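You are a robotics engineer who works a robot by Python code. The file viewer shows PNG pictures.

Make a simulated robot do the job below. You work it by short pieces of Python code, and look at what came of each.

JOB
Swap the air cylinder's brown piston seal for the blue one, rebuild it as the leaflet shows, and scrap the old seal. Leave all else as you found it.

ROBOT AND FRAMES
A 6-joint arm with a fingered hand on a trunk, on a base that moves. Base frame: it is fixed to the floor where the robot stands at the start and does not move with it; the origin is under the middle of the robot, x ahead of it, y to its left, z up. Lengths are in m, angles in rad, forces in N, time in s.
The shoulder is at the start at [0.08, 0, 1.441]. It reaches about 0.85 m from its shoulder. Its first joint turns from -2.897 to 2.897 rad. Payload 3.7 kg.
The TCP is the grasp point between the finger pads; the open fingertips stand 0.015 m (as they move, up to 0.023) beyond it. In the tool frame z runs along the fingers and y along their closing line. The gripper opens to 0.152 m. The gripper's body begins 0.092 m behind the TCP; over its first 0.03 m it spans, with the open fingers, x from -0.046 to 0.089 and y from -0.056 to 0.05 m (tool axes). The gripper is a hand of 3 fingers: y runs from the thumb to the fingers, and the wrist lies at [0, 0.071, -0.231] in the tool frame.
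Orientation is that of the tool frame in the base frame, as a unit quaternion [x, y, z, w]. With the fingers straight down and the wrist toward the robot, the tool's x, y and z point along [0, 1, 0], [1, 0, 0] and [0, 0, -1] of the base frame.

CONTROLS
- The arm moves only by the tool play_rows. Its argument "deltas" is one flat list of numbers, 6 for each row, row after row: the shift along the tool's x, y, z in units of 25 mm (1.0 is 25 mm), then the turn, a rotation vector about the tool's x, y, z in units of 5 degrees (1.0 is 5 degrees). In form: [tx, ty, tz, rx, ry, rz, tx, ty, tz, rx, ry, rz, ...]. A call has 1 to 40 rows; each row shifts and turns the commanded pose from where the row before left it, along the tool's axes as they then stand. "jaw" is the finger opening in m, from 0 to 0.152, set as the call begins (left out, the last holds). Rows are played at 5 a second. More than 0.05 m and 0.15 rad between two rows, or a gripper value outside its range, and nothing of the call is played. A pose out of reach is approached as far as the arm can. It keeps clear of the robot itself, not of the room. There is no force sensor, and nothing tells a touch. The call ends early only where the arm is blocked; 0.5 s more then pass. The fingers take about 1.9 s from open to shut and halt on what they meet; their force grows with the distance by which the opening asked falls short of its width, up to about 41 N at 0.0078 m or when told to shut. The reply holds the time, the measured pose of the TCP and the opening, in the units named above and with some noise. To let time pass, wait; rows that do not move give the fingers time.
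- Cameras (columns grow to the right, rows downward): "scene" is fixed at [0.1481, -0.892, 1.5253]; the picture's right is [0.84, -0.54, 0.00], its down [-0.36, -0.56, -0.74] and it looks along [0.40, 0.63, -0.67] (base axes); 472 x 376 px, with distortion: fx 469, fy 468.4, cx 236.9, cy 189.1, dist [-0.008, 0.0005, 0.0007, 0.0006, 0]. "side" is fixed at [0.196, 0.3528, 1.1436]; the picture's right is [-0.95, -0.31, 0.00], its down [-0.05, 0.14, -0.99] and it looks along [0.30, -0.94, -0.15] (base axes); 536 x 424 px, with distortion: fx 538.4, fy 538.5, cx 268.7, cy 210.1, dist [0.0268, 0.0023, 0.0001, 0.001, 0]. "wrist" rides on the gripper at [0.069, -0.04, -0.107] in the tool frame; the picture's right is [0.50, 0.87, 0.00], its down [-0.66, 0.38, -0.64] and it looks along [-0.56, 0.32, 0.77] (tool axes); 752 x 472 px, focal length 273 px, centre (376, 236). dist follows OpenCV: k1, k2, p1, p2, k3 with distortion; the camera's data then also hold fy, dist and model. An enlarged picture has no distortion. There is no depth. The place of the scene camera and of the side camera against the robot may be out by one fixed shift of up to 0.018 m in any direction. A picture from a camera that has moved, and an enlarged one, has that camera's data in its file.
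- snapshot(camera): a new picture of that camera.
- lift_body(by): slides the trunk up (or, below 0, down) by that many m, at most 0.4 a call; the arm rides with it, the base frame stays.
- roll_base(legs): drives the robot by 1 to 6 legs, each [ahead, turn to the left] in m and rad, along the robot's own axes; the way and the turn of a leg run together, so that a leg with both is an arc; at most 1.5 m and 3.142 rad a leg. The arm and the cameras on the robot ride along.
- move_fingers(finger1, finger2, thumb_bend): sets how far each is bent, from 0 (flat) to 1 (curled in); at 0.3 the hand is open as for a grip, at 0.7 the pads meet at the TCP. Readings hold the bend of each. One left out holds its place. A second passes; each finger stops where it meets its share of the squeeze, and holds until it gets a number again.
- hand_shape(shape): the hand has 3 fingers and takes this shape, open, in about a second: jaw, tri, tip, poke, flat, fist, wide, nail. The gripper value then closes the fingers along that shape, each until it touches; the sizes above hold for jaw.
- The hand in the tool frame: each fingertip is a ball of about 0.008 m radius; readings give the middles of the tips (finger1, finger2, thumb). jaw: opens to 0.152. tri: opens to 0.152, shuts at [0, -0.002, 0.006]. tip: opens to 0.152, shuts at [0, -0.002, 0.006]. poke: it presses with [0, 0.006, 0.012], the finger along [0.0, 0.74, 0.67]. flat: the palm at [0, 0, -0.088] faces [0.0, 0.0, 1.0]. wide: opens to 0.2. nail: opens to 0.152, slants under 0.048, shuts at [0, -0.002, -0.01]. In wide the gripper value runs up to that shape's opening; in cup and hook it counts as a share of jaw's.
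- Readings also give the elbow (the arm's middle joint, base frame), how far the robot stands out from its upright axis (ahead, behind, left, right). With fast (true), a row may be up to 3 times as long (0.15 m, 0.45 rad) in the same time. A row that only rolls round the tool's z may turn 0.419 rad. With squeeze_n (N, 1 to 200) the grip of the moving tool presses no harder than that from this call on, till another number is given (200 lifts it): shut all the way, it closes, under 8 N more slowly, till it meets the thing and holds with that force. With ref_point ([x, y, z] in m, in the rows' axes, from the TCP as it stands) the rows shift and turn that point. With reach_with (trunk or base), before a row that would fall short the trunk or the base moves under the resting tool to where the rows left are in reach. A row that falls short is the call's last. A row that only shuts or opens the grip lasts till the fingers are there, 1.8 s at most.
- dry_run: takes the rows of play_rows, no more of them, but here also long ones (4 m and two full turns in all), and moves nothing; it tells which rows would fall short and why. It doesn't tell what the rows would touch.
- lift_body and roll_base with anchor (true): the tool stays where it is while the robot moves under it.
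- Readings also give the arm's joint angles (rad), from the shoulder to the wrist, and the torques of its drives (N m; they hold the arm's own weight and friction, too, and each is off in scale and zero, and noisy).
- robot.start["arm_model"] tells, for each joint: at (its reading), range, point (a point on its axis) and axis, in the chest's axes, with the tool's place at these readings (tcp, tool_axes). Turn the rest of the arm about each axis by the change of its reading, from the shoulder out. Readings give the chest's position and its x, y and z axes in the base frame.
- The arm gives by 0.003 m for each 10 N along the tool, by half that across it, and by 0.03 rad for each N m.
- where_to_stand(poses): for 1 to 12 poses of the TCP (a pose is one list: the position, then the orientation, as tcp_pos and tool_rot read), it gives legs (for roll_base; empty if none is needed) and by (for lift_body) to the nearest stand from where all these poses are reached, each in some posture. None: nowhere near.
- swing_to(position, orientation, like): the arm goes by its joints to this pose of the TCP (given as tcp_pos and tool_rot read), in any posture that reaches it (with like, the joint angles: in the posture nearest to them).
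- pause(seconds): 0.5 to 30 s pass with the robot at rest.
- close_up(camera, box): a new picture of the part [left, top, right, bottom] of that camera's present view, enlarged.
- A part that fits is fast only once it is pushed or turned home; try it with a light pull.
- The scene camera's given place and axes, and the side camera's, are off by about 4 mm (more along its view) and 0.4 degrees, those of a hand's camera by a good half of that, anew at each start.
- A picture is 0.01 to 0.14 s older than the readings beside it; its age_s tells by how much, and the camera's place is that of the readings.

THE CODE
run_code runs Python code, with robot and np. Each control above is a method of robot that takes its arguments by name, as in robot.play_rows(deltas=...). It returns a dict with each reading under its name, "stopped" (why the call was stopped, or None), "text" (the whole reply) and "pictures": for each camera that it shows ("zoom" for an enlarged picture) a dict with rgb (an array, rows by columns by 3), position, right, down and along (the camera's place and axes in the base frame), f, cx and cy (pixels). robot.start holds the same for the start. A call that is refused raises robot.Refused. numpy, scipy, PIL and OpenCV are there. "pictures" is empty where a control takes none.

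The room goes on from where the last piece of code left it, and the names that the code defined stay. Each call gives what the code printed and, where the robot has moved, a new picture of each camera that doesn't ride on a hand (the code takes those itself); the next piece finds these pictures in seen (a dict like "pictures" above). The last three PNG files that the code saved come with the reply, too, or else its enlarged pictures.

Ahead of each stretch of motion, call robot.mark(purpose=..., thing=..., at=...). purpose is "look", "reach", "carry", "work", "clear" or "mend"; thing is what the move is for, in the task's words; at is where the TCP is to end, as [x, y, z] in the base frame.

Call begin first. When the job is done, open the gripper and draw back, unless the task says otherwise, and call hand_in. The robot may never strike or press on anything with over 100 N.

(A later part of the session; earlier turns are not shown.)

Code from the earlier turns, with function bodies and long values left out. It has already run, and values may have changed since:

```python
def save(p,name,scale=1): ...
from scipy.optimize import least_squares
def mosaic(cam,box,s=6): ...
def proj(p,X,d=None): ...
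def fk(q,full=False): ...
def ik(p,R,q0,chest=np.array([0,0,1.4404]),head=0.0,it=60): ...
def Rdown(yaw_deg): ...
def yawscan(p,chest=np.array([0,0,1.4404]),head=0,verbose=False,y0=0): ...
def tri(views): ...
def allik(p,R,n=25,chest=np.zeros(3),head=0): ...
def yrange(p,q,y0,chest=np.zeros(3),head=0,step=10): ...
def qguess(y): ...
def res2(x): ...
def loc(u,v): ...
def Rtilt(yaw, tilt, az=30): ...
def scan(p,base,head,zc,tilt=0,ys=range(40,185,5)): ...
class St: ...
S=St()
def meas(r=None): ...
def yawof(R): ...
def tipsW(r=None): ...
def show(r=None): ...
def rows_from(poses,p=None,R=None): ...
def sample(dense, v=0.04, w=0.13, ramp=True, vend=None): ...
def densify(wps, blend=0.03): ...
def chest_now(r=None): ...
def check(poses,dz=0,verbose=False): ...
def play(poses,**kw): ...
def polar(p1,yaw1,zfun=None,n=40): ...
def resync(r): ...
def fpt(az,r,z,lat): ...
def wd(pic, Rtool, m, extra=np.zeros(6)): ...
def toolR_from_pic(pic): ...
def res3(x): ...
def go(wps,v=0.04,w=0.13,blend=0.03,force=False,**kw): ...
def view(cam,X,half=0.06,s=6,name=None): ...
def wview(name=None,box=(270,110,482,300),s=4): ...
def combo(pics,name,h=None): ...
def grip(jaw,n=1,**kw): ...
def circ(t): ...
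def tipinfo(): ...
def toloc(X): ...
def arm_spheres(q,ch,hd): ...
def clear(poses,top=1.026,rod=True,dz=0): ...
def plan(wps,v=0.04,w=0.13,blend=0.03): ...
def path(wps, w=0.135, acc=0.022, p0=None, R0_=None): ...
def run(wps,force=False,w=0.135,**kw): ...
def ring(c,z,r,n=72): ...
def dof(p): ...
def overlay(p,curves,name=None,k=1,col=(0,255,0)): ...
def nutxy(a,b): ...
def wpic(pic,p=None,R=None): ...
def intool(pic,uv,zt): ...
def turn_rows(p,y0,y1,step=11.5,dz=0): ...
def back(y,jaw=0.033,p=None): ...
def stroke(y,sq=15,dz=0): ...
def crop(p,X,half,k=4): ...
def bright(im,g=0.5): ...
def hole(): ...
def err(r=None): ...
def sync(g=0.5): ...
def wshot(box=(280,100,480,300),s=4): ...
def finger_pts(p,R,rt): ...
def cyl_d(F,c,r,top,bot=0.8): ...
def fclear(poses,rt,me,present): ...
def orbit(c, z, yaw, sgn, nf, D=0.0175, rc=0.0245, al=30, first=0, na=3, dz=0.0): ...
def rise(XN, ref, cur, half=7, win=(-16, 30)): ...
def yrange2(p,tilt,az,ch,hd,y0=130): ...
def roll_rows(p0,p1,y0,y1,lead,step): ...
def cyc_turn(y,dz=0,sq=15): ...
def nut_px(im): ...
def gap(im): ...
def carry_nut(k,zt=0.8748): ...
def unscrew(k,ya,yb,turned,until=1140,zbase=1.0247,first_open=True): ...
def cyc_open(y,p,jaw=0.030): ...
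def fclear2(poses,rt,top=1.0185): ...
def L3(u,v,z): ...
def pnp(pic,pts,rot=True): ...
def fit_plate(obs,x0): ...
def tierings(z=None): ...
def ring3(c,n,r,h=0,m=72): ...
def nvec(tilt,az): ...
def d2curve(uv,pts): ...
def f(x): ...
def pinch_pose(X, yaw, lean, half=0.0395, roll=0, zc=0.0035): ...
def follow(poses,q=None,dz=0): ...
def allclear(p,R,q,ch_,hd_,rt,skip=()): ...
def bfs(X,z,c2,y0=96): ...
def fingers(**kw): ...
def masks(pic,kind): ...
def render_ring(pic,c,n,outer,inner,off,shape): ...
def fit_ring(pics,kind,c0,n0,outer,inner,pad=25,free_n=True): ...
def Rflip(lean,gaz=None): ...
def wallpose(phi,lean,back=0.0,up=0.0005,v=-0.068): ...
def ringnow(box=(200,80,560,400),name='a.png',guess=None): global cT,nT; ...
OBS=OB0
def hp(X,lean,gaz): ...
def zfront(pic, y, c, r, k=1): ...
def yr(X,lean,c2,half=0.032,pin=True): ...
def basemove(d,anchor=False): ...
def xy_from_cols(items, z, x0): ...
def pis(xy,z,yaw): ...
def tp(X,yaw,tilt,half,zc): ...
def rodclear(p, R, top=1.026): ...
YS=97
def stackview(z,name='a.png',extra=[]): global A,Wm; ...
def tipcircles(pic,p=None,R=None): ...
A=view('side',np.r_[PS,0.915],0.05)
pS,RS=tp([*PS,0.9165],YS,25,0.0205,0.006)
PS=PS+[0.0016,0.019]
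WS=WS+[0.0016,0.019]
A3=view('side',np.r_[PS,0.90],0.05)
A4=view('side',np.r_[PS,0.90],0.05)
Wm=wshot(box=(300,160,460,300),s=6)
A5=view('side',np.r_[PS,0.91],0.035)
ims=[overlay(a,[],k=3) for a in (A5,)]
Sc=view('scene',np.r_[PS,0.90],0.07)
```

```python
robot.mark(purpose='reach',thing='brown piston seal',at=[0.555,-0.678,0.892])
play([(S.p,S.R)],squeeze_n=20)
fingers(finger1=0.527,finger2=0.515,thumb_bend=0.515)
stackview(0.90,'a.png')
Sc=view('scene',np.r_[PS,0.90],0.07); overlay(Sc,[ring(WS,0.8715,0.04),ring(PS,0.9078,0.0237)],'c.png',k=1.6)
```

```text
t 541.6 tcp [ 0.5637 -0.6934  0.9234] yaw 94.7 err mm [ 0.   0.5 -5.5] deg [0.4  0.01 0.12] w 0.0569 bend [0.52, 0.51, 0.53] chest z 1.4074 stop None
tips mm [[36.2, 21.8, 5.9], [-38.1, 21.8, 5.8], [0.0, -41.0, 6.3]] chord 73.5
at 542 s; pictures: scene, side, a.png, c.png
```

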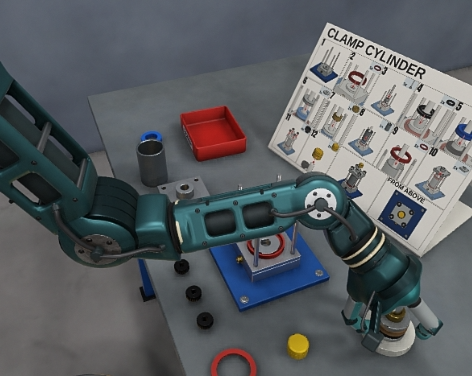

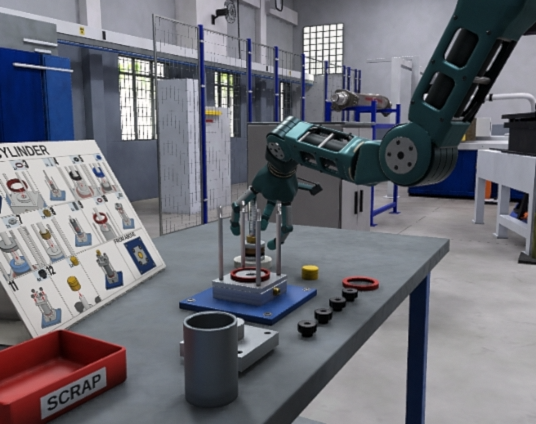

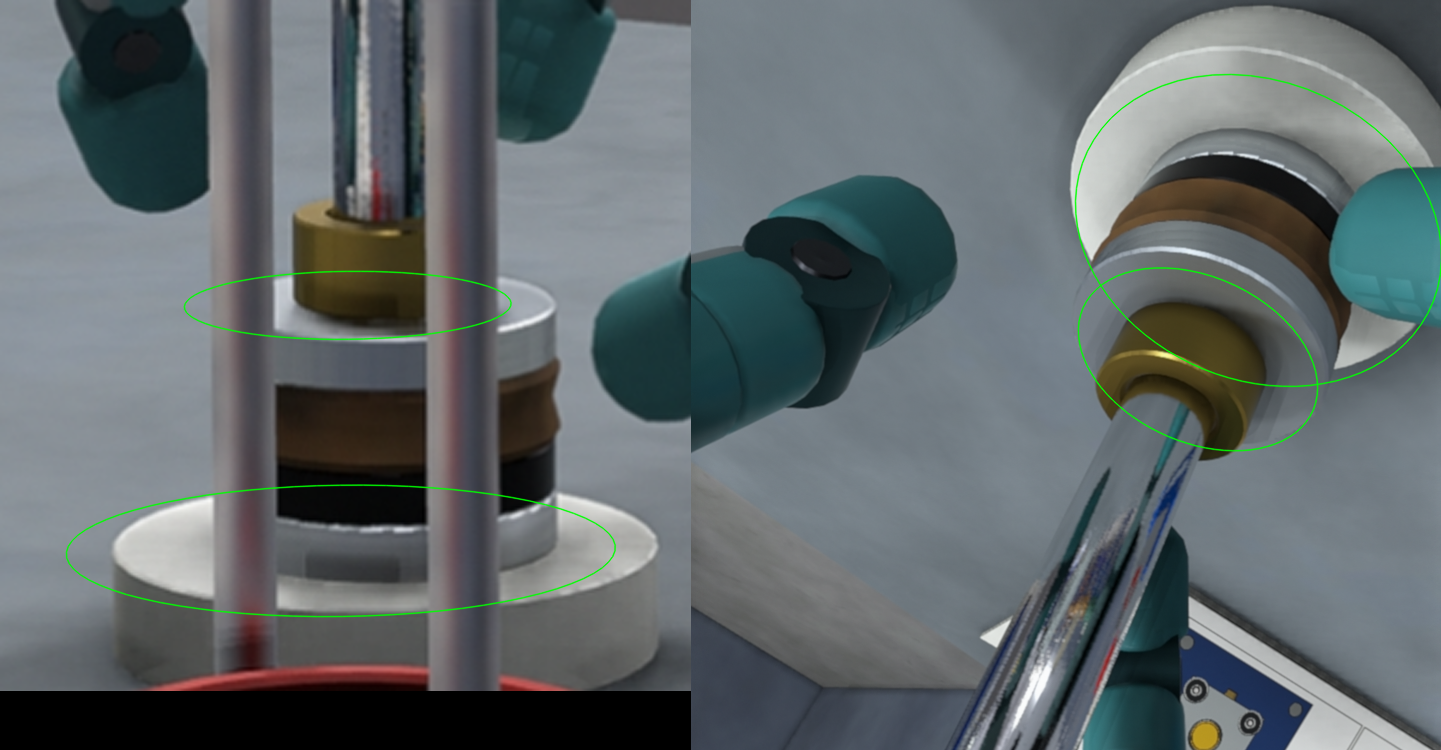

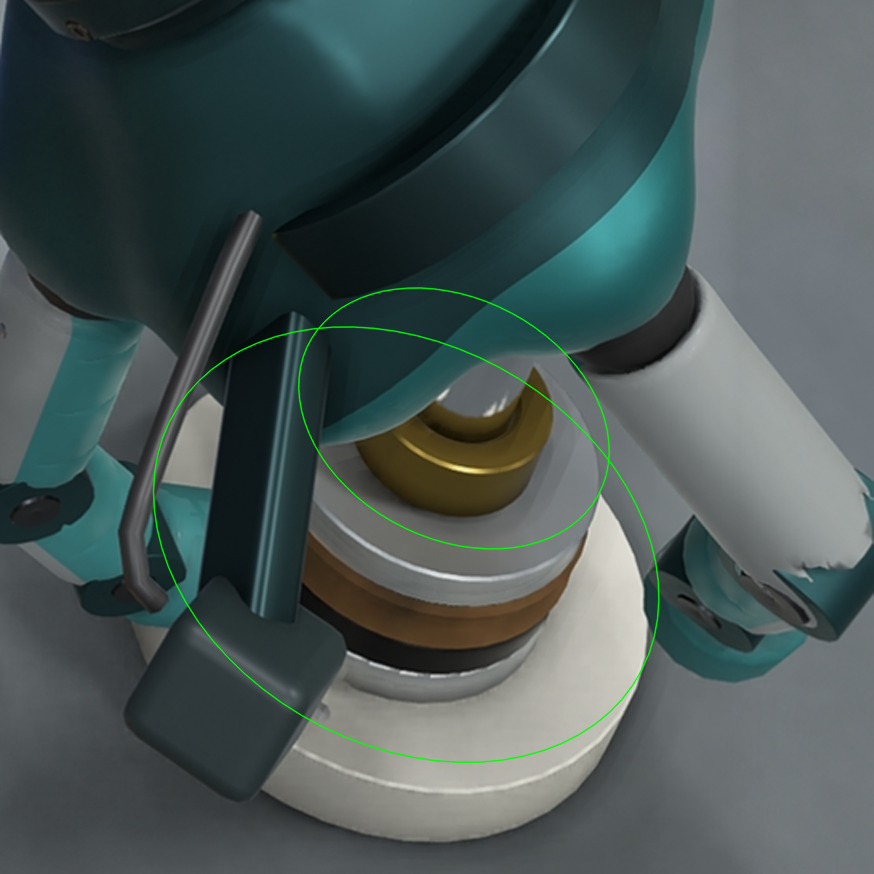

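```python
def fitcirc(items,r,z,x0):
    # items: (pic,k,[(u,v)...]) edge points of a level circle
    def f(x):
        o=[]
        for pic,k,pts in items:
            th=np.linspace(0,2*np.pi,1441); X=np.c_[x[0]+r*np.cos(th),x[1]+r*np.sin(th),np.full_like(th,z)]
            uv=(proj(pic,X,dof(pic))+0.5)*k-0.5; c=uv.mean(0)
            for q in pts:
                d=np.linalg.norm(uv-q,axis=1); i=d.argmin(); o.append((np.linalg.norm(np.array(q)-c)-np.linalg.norm(uv[i]-c))*0+np.sign(np.linalg.norm(np.array(q)-c)-np.linalg.norm(uv[i]-c))*d[i])
        return o
    s=least_squares(f,x0,x_scale=1e-3,diff_step=1e-4); print(s.x.round(4),np.round(s.fun,1)); return s.x
WS=fitcirc([(A,2.4,[(113,550),(658,546)]),(Sc,1.6,[(440,792),(560,768),(648,640),(300,748)])],0.04,0.8715,[0.571,-0.683])
PS=fitcirc([(A,2.4,[(556,308)]),(Sc,1.6,[(480,579),(400,563),(560,555),(598,480)])],0.0237,0.9078,[0.571,-0.683])
stackview(0.90,'a.png')
for tl in (21,22,23,24):
    p,R=tp([*PS,0.8938],YS,tl,0.0306,0.006); F=finger_pts(p,R,[0.041,0.0354,0.0354])
    f1=F[F[:,4]==30]
    print(tl,'rod',round(rodclear(p,R)*1000,1),'f1 stand',round(cyl_d(f1[:,:4],WS,0.04,0.8715)*1000,1),'f1 table',round((f1[:,2]-f1[:,3]).min()*1000-855.7,1))
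```

```text
[ 0.573  -0.6822] [-4.   0.7 -0.9 -0.5  1.7 -4.2]
[ 0.5716 -0.6828] [ 2.7 -1.5 -0.8 -0.5  1.7]
21 rod 2.4 f1 stand 7.8 f1 table 7.0
22 rod 4.3 f1 stand 7.4 f1 table 6.1
23 rod 6.3 f1 stand 7.0 f1 table 5.1
24 rod 8.2 f1 stand 6.5 f1 table 4.1
at 542 s; pictures: a.png
```

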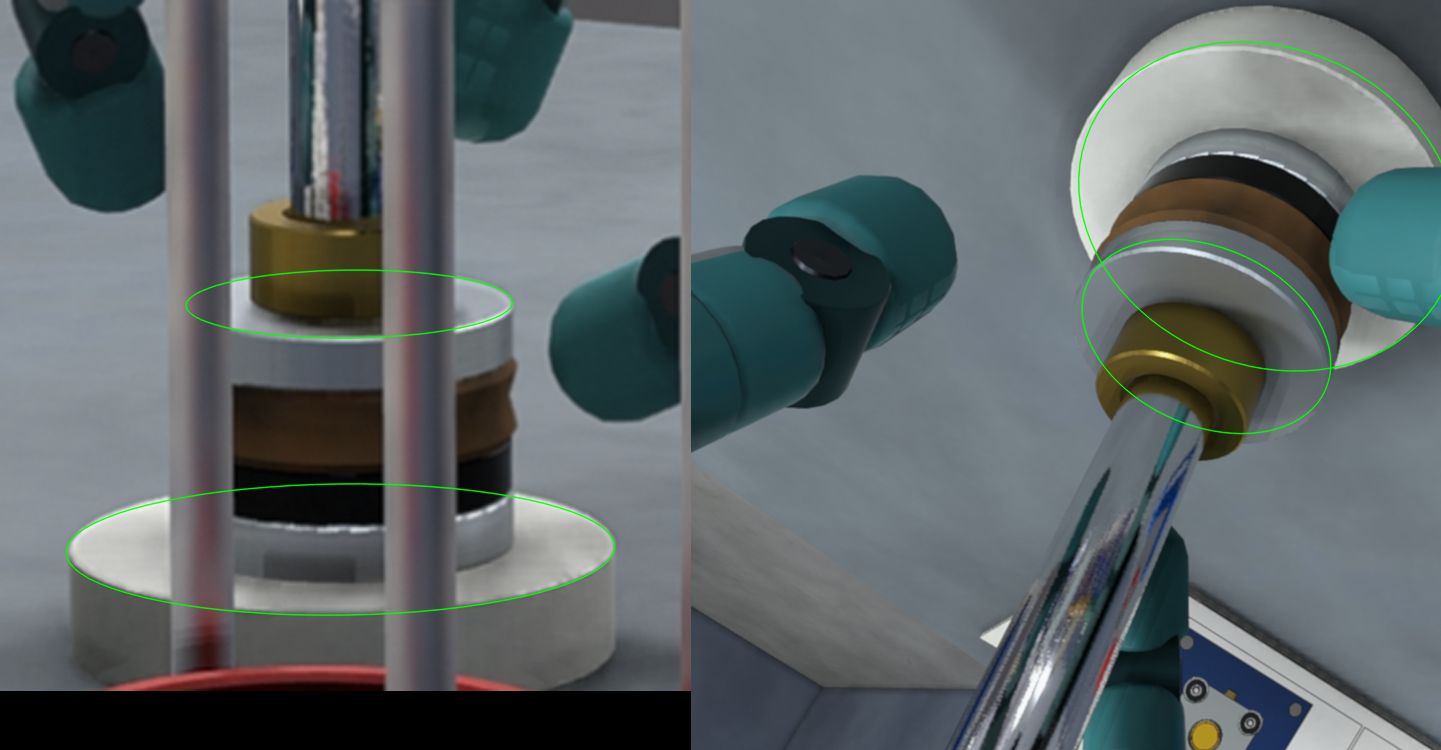

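```python
print(OBS.keys())
Tb=mosaic('side',[280,215,470,330],6)
edge=np.array([L3(-0.203,v,0.8557) for v in np.linspace(-0.6,0.3,20)])
ST=np.array(loc(-0.147,-0.262))
overlay(Tb,[edge,ring(ST,0.8557,0.0242),ring(ST,0.889,0.0133)],'a.png')
ch,hd=chest_now()
for yw in (90,100,110,120):
    p,R=tp([*ST,0.866],yw,23,0.0306,0.006)
    p0,R0s=tp([*PS,1.05],YS,23,0.0306,0.006)
    pl=path([(p0,R0s,0.01,0.03),(p+[0,0,0.08],R,0.03,0.03),(p,R,0,0.01)])
    o=follow(pl); print(yw,'maxerr',round(max(e for q,e in o),4),o[-1][0].round(2))
```

```text
dict_keys(['cap', 'white', 'plate', 'seal', 'bin', 'cyl', 'blue', 'nut1', 'nut2', 'nut3', 'nut4', 'barrel', 'gasket', 'stack'])
90 maxerr 0.0 [ 0.68 -0.27  0.    1.95 -0.33 -0.77 -2.31]
100 maxerr 0.0 [ 0.8  -0.25  0.    1.93  0.03 -0.73 -2.74]
110 maxerr 0.0447 [ 0.91 -0.21  0.    1.9   0.35 -0.79 -3.  ]
120 maxerr 0.138 [ 1.   -0.14  0.    1.86  0.58 -0.93 -3.  ]
at 542 s; pictures: a.png
```

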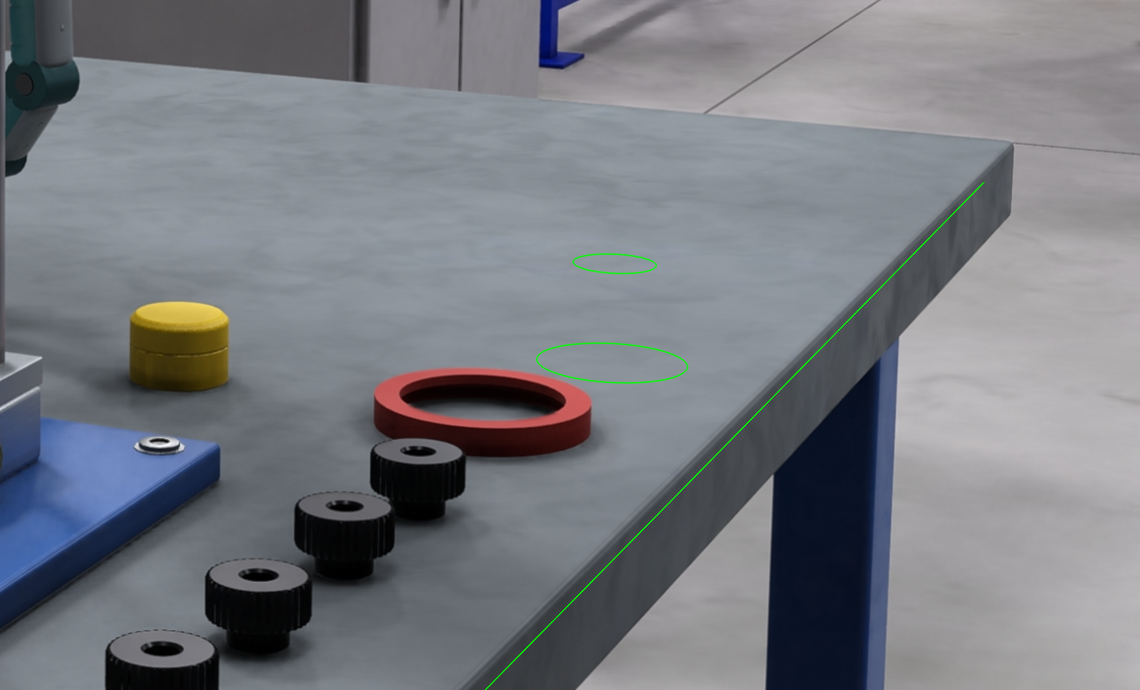

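```python
OBS['white']=(WS,)+tuple(OBS['white'][1:]); print(OBS['stack'],OBS['white'])
pQ,RQ=tp([*PS,0.8945],YS,23,0.0306,0.006)
robot.mark(purpose='reach',thing='brown piston seal',at=[float(a) for a in pQ])
run([(pQ+[0,0,0.03],RQ,0.004,0.008),(pQ,RQ,0,0.007)],squeeze_n=6)
print(S.r['fingertips'])
def sv(z,name='a.png'):
    global A,Wm
    A=view('side',np.r_[PS,z],0.06); Wm=wshot(box=(200,90,520,340),s=3)
    cv_=[ring(PS,0.9078,0.0237),ring(PS,1.026,0.0062),ring(WS,0.8715,0.04)]
    combo([overlay(A,cv_+tipcircles(A),k=2.1),overlay(wpic(Wm),cv_)],name)
sv(0.90)
```

```text
(array([ 0.5758, -0.7068]), 0.0245, 0.908) (array([ 0.57300714, -0.68217152]), 0.04, 0.8715)
t 543.6 tcp [ 0.5561 -0.6745  0.8893] yaw 95.0 err mm [ 1.7  1.  -3.8] deg [ 0.   -0.18  0.04] w 0.0598 bend [0.52, 0.51, 0.51] chest z 1.4074 stop None
[[0.0362, 0.0218, 0.0059], [-0.0381, 0.0218, 0.0058], [-0.0006, -0.0433, 0.0061]]
at 544 s; pictures: scene, side, a.png
```

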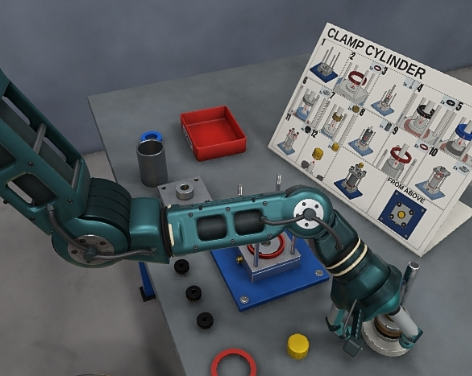

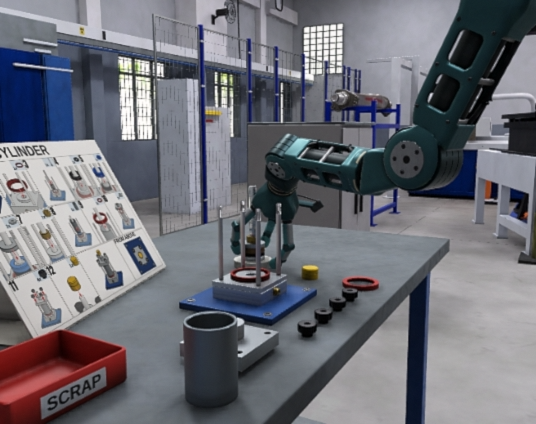

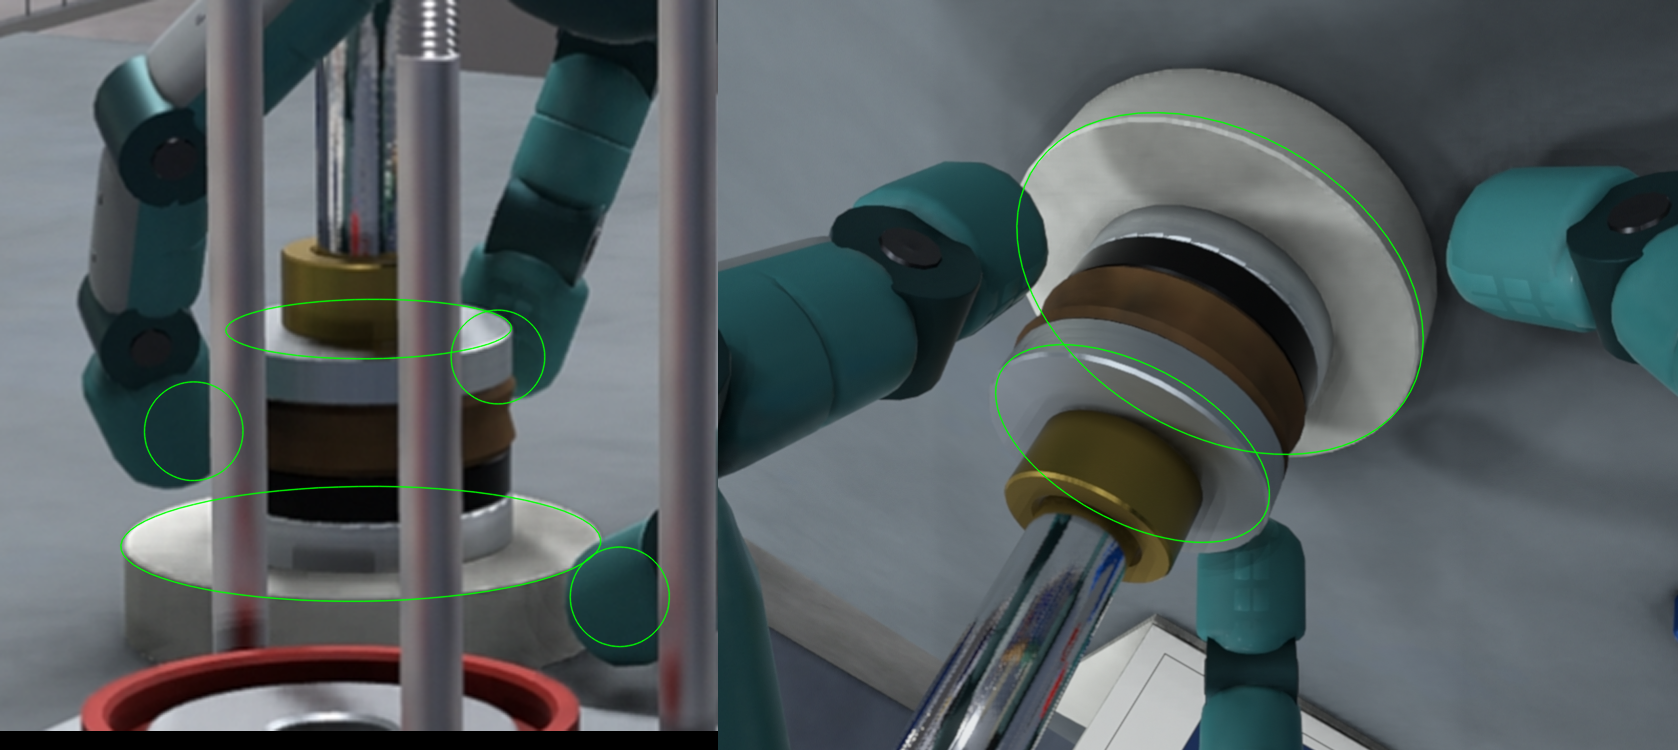

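```python
fingers(finger2=0.60,thumb_bend=0.563)
sv(0.90)
```

```text
t 544.9 tcp [ 0.5565 -0.6739  0.8894] yaw 94.9 err mm [ 2.1  1.6 -3.7] deg [ 0.14 -0.29 -0.05] w 0.0516 bend [0.52, 0.54, 0.56] chest z 1.4076 stop None
tips mm [[36.2, 21.8, 5.9], [-31.5, 18.5, 7.5], [-0.8, -35.2, 5.3]] chord 61.9
at 545 s; pictures: scene, side, a.png
```

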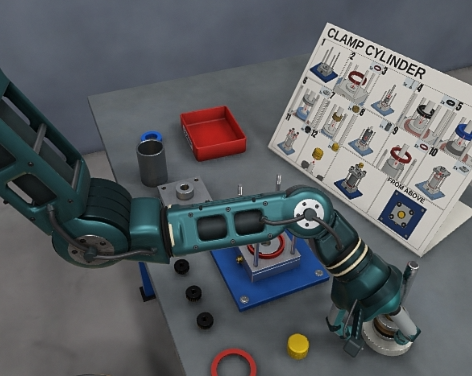

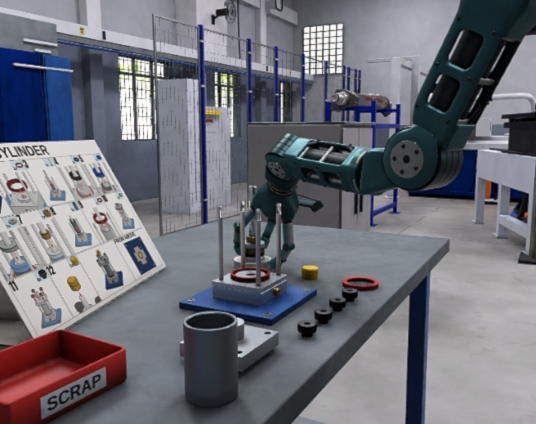

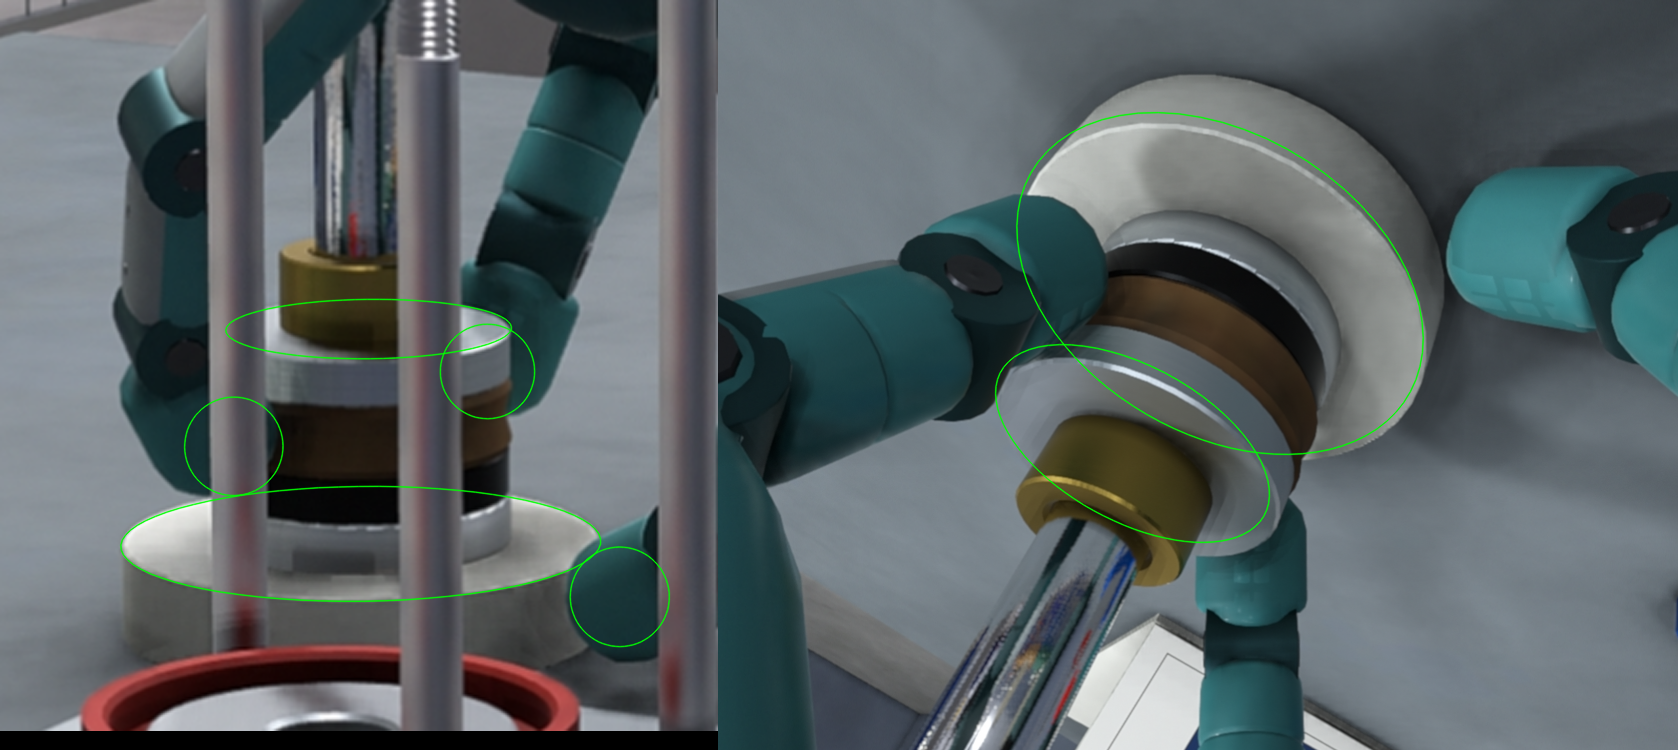

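```python
robot.mark(purpose='carry',thing='brown piston seal with washer and spacer',at=[float(pQ[0]),float(pQ[1]),1.04])
run([(S.p+[0,0,0.009],RQ,0,0.004)])
print(S.r['fingertips'],S.r['joint torques'])
sv(0.90)
```

```text
t 546.0 tcp [ 0.5555 -0.6743  0.8987] yaw 95.2 err mm [ 1.1  1.2 -3.4] deg [0.19 0.07 0.17] w 0.0502 bend [0.52, 0.55, 0.57] chest z 1.4076 stop None
[[0.0362, 0.0218, 0.0059], [-0.0318, 0.0189, 0.0067], [-0.0001, -0.0331, 0.0062]] [-0.07, 12.67, -0.07, 6.09, -0.38, 0.7, 0.17]
at 546 s; pictures: scene, side, a.png
```

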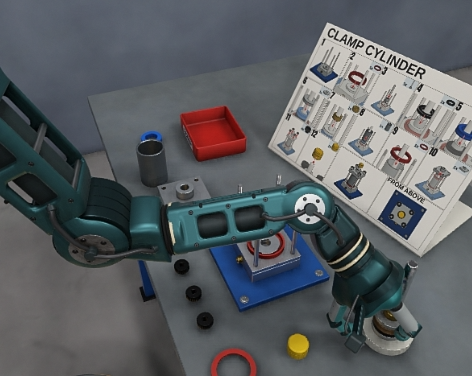

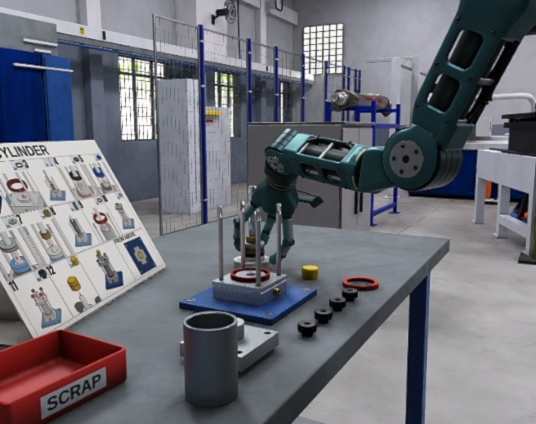

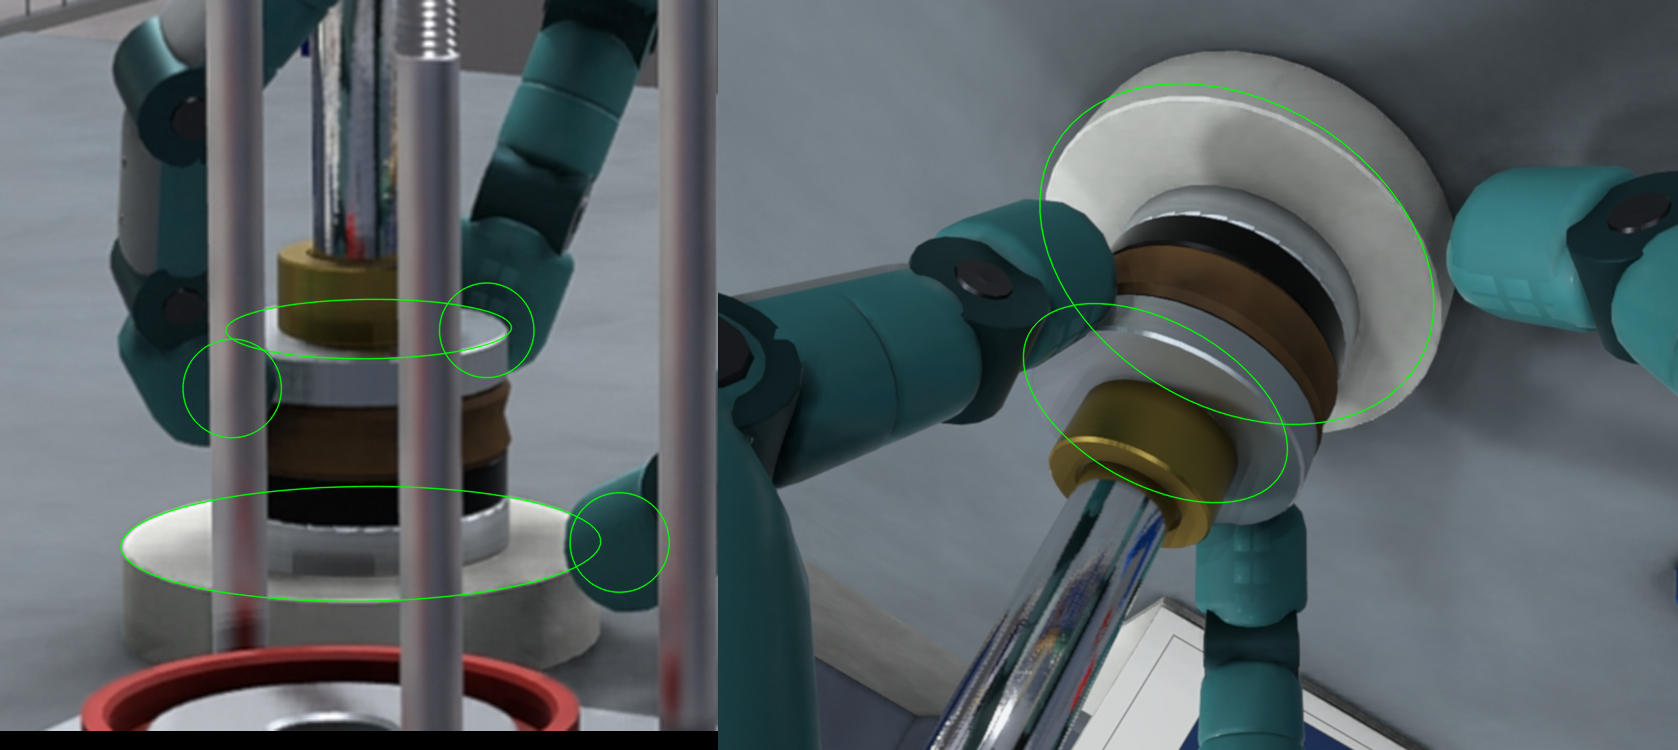

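```python
robot.mark(purpose='carry',thing='grey washer with brass spacer',at=[float(pQ[0]),float(pQ[1]),1.05])
play([(S.p+[0,0,0.001],RQ)],squeeze_n=14)
fingers(finger2=0.62,thumb_bend=0.57)
sv(0.90); A1=A
```

```text
t 548.6 tcp [ 0.5546 -0.6746  0.899 ] yaw 95.1 err mm [ 0.2  0.9 -4.1] deg [-0.02 -0.17  0.15] w 0.0524 bend [0.52, 0.56, 0.58] chest z 1.4077 stop None
tips mm [[36.2, 21.8, 5.9], [-30.4, 17.0, 8.2], [0.1, -34.9, 8.0]] chord 60.2
at 549 s; pictures: scene, side, a.png
```

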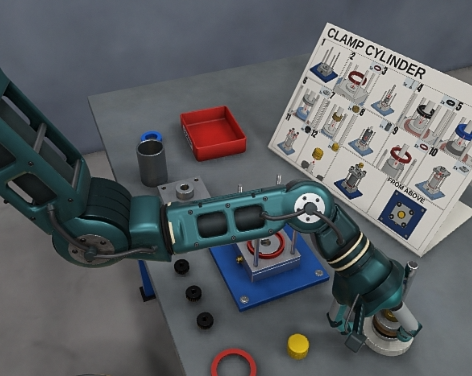

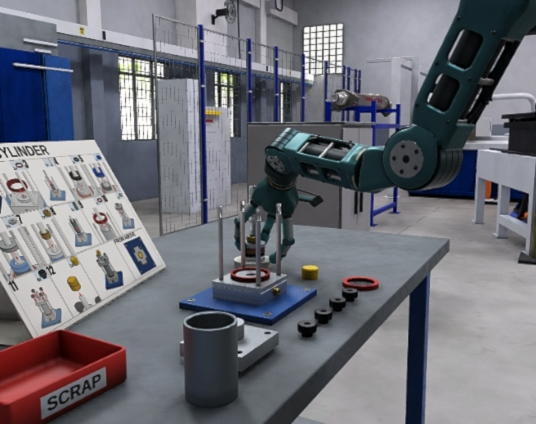

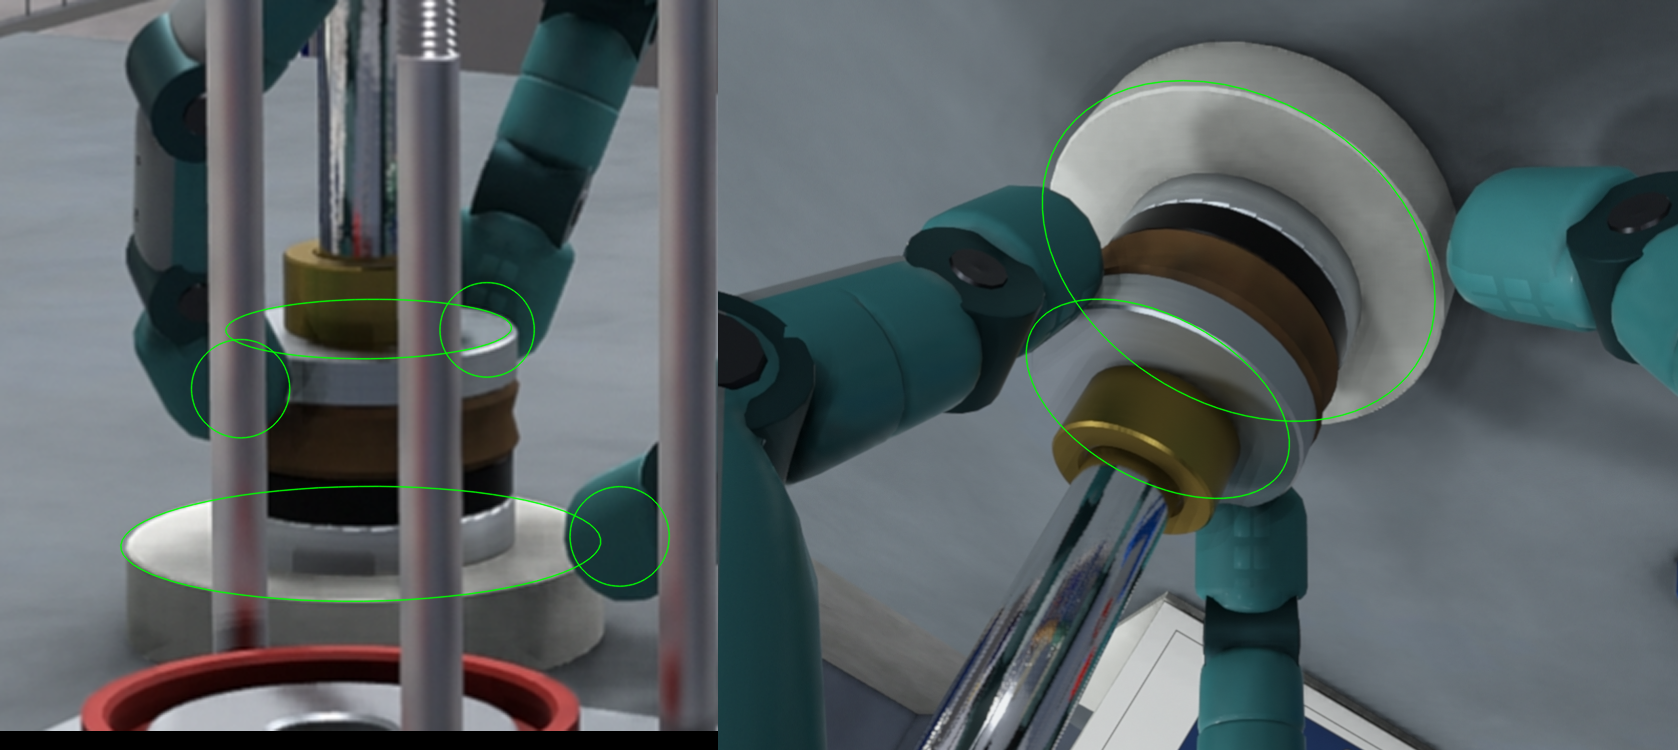

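```python
run([(S.p+[0,0,0.005],RQ,0,0.003)])
print(S.r['fingertips'],S.r['joint torques'])
sv(0.90); A2=A
```

```text
t 549.3 tcp [ 0.5559 -0.6743  0.9026] yaw 95.2 err mm [ 1.5  1.2 -5.5] deg [0.3  0.08 0.19] w 0.0508 bend [0.52, 0.55, 0.58] chest z 1.4083 stop None
[[0.0362, 0.0218, 0.0059], [-0.0307, 0.0176, 0.0093], [0.0005, -0.0344, 0.0076]] [0.24, 14.81, -0.2, 7.48, -0.58, 1.1, 0.27]
at 549 s; pictures: scene, side, a.png
```

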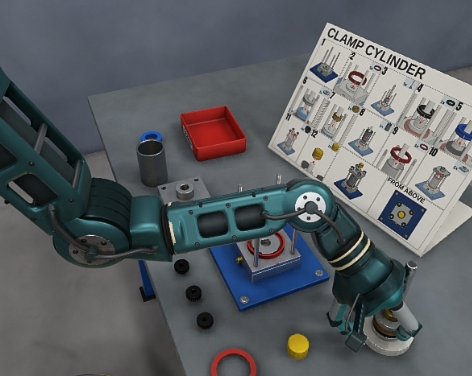

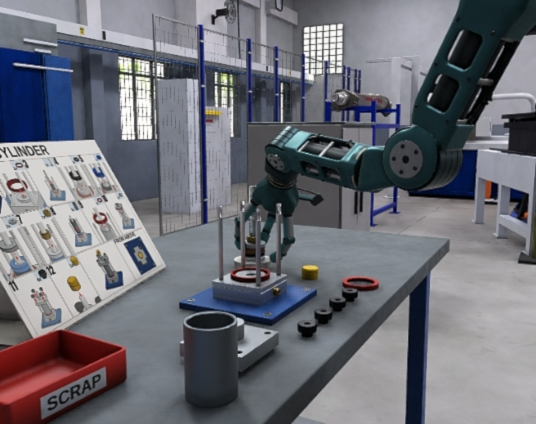

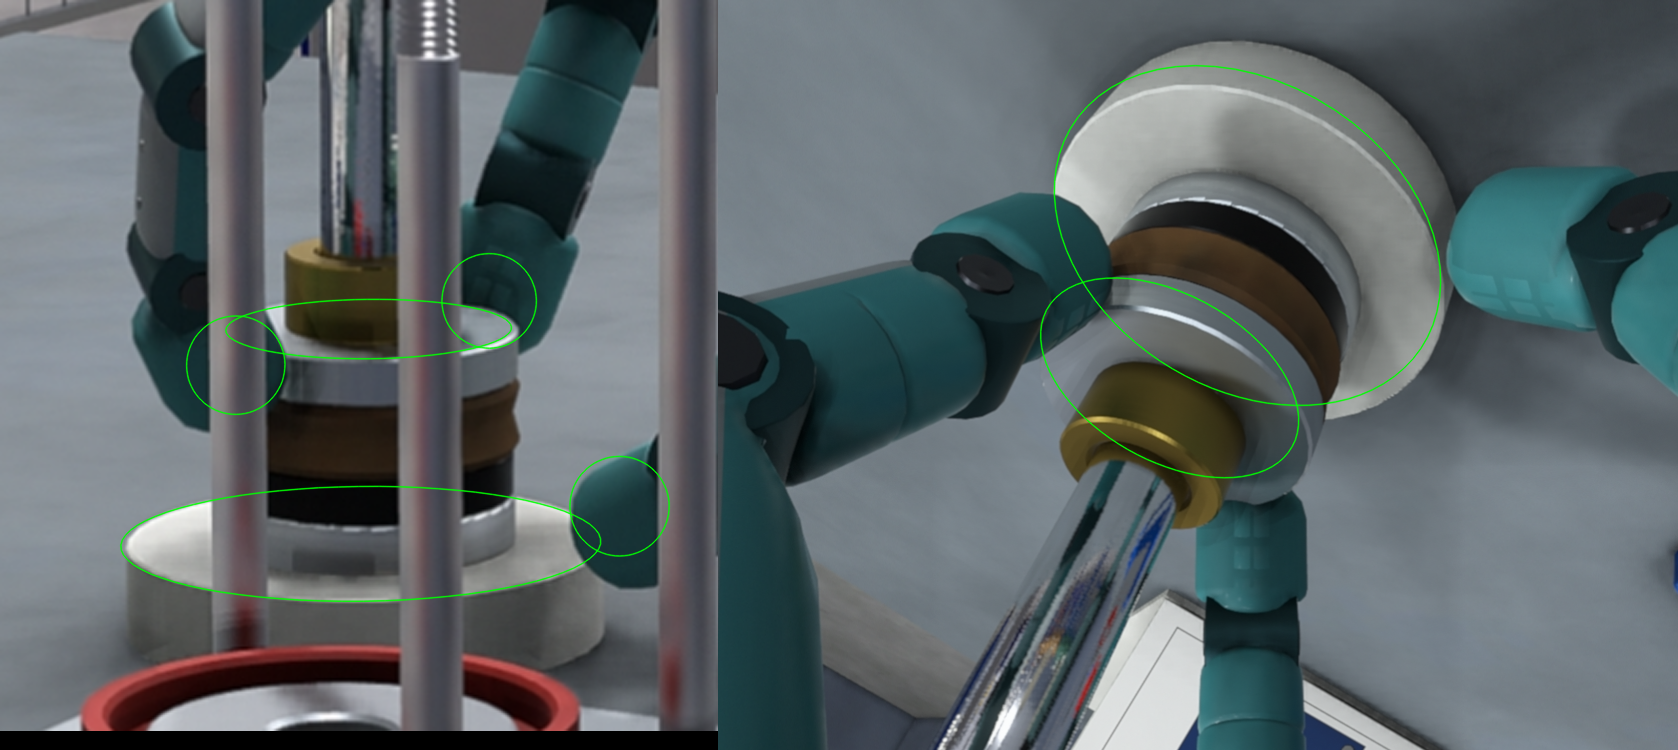

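```python
run([(S.p+[0,0,0.004],RQ,0,0.003)])
print(S.r['fingertips'],S.r['joint torques'])
sv(0.90); A3=A
```

```text
t 550.2 tcp [ 0.5558 -0.6743  0.9101] yaw 95.1 err mm [ 1.4  1.2 -2. ] deg [ 0.21 -0.15  0.19] w 0.0528 bend [0.52, 0.58, 0.55] chest z 1.4075 stop None
[[0.0362, 0.0218, 0.0059], [-0.0264, 0.0153, 0.0082], [0.0004, -0.0355, 0.0054]] [0.95, 10.19, -0.14, 5.3, -0.57, 0.27, -0.02]
at 550 s; pictures: scene, side, a.png
```

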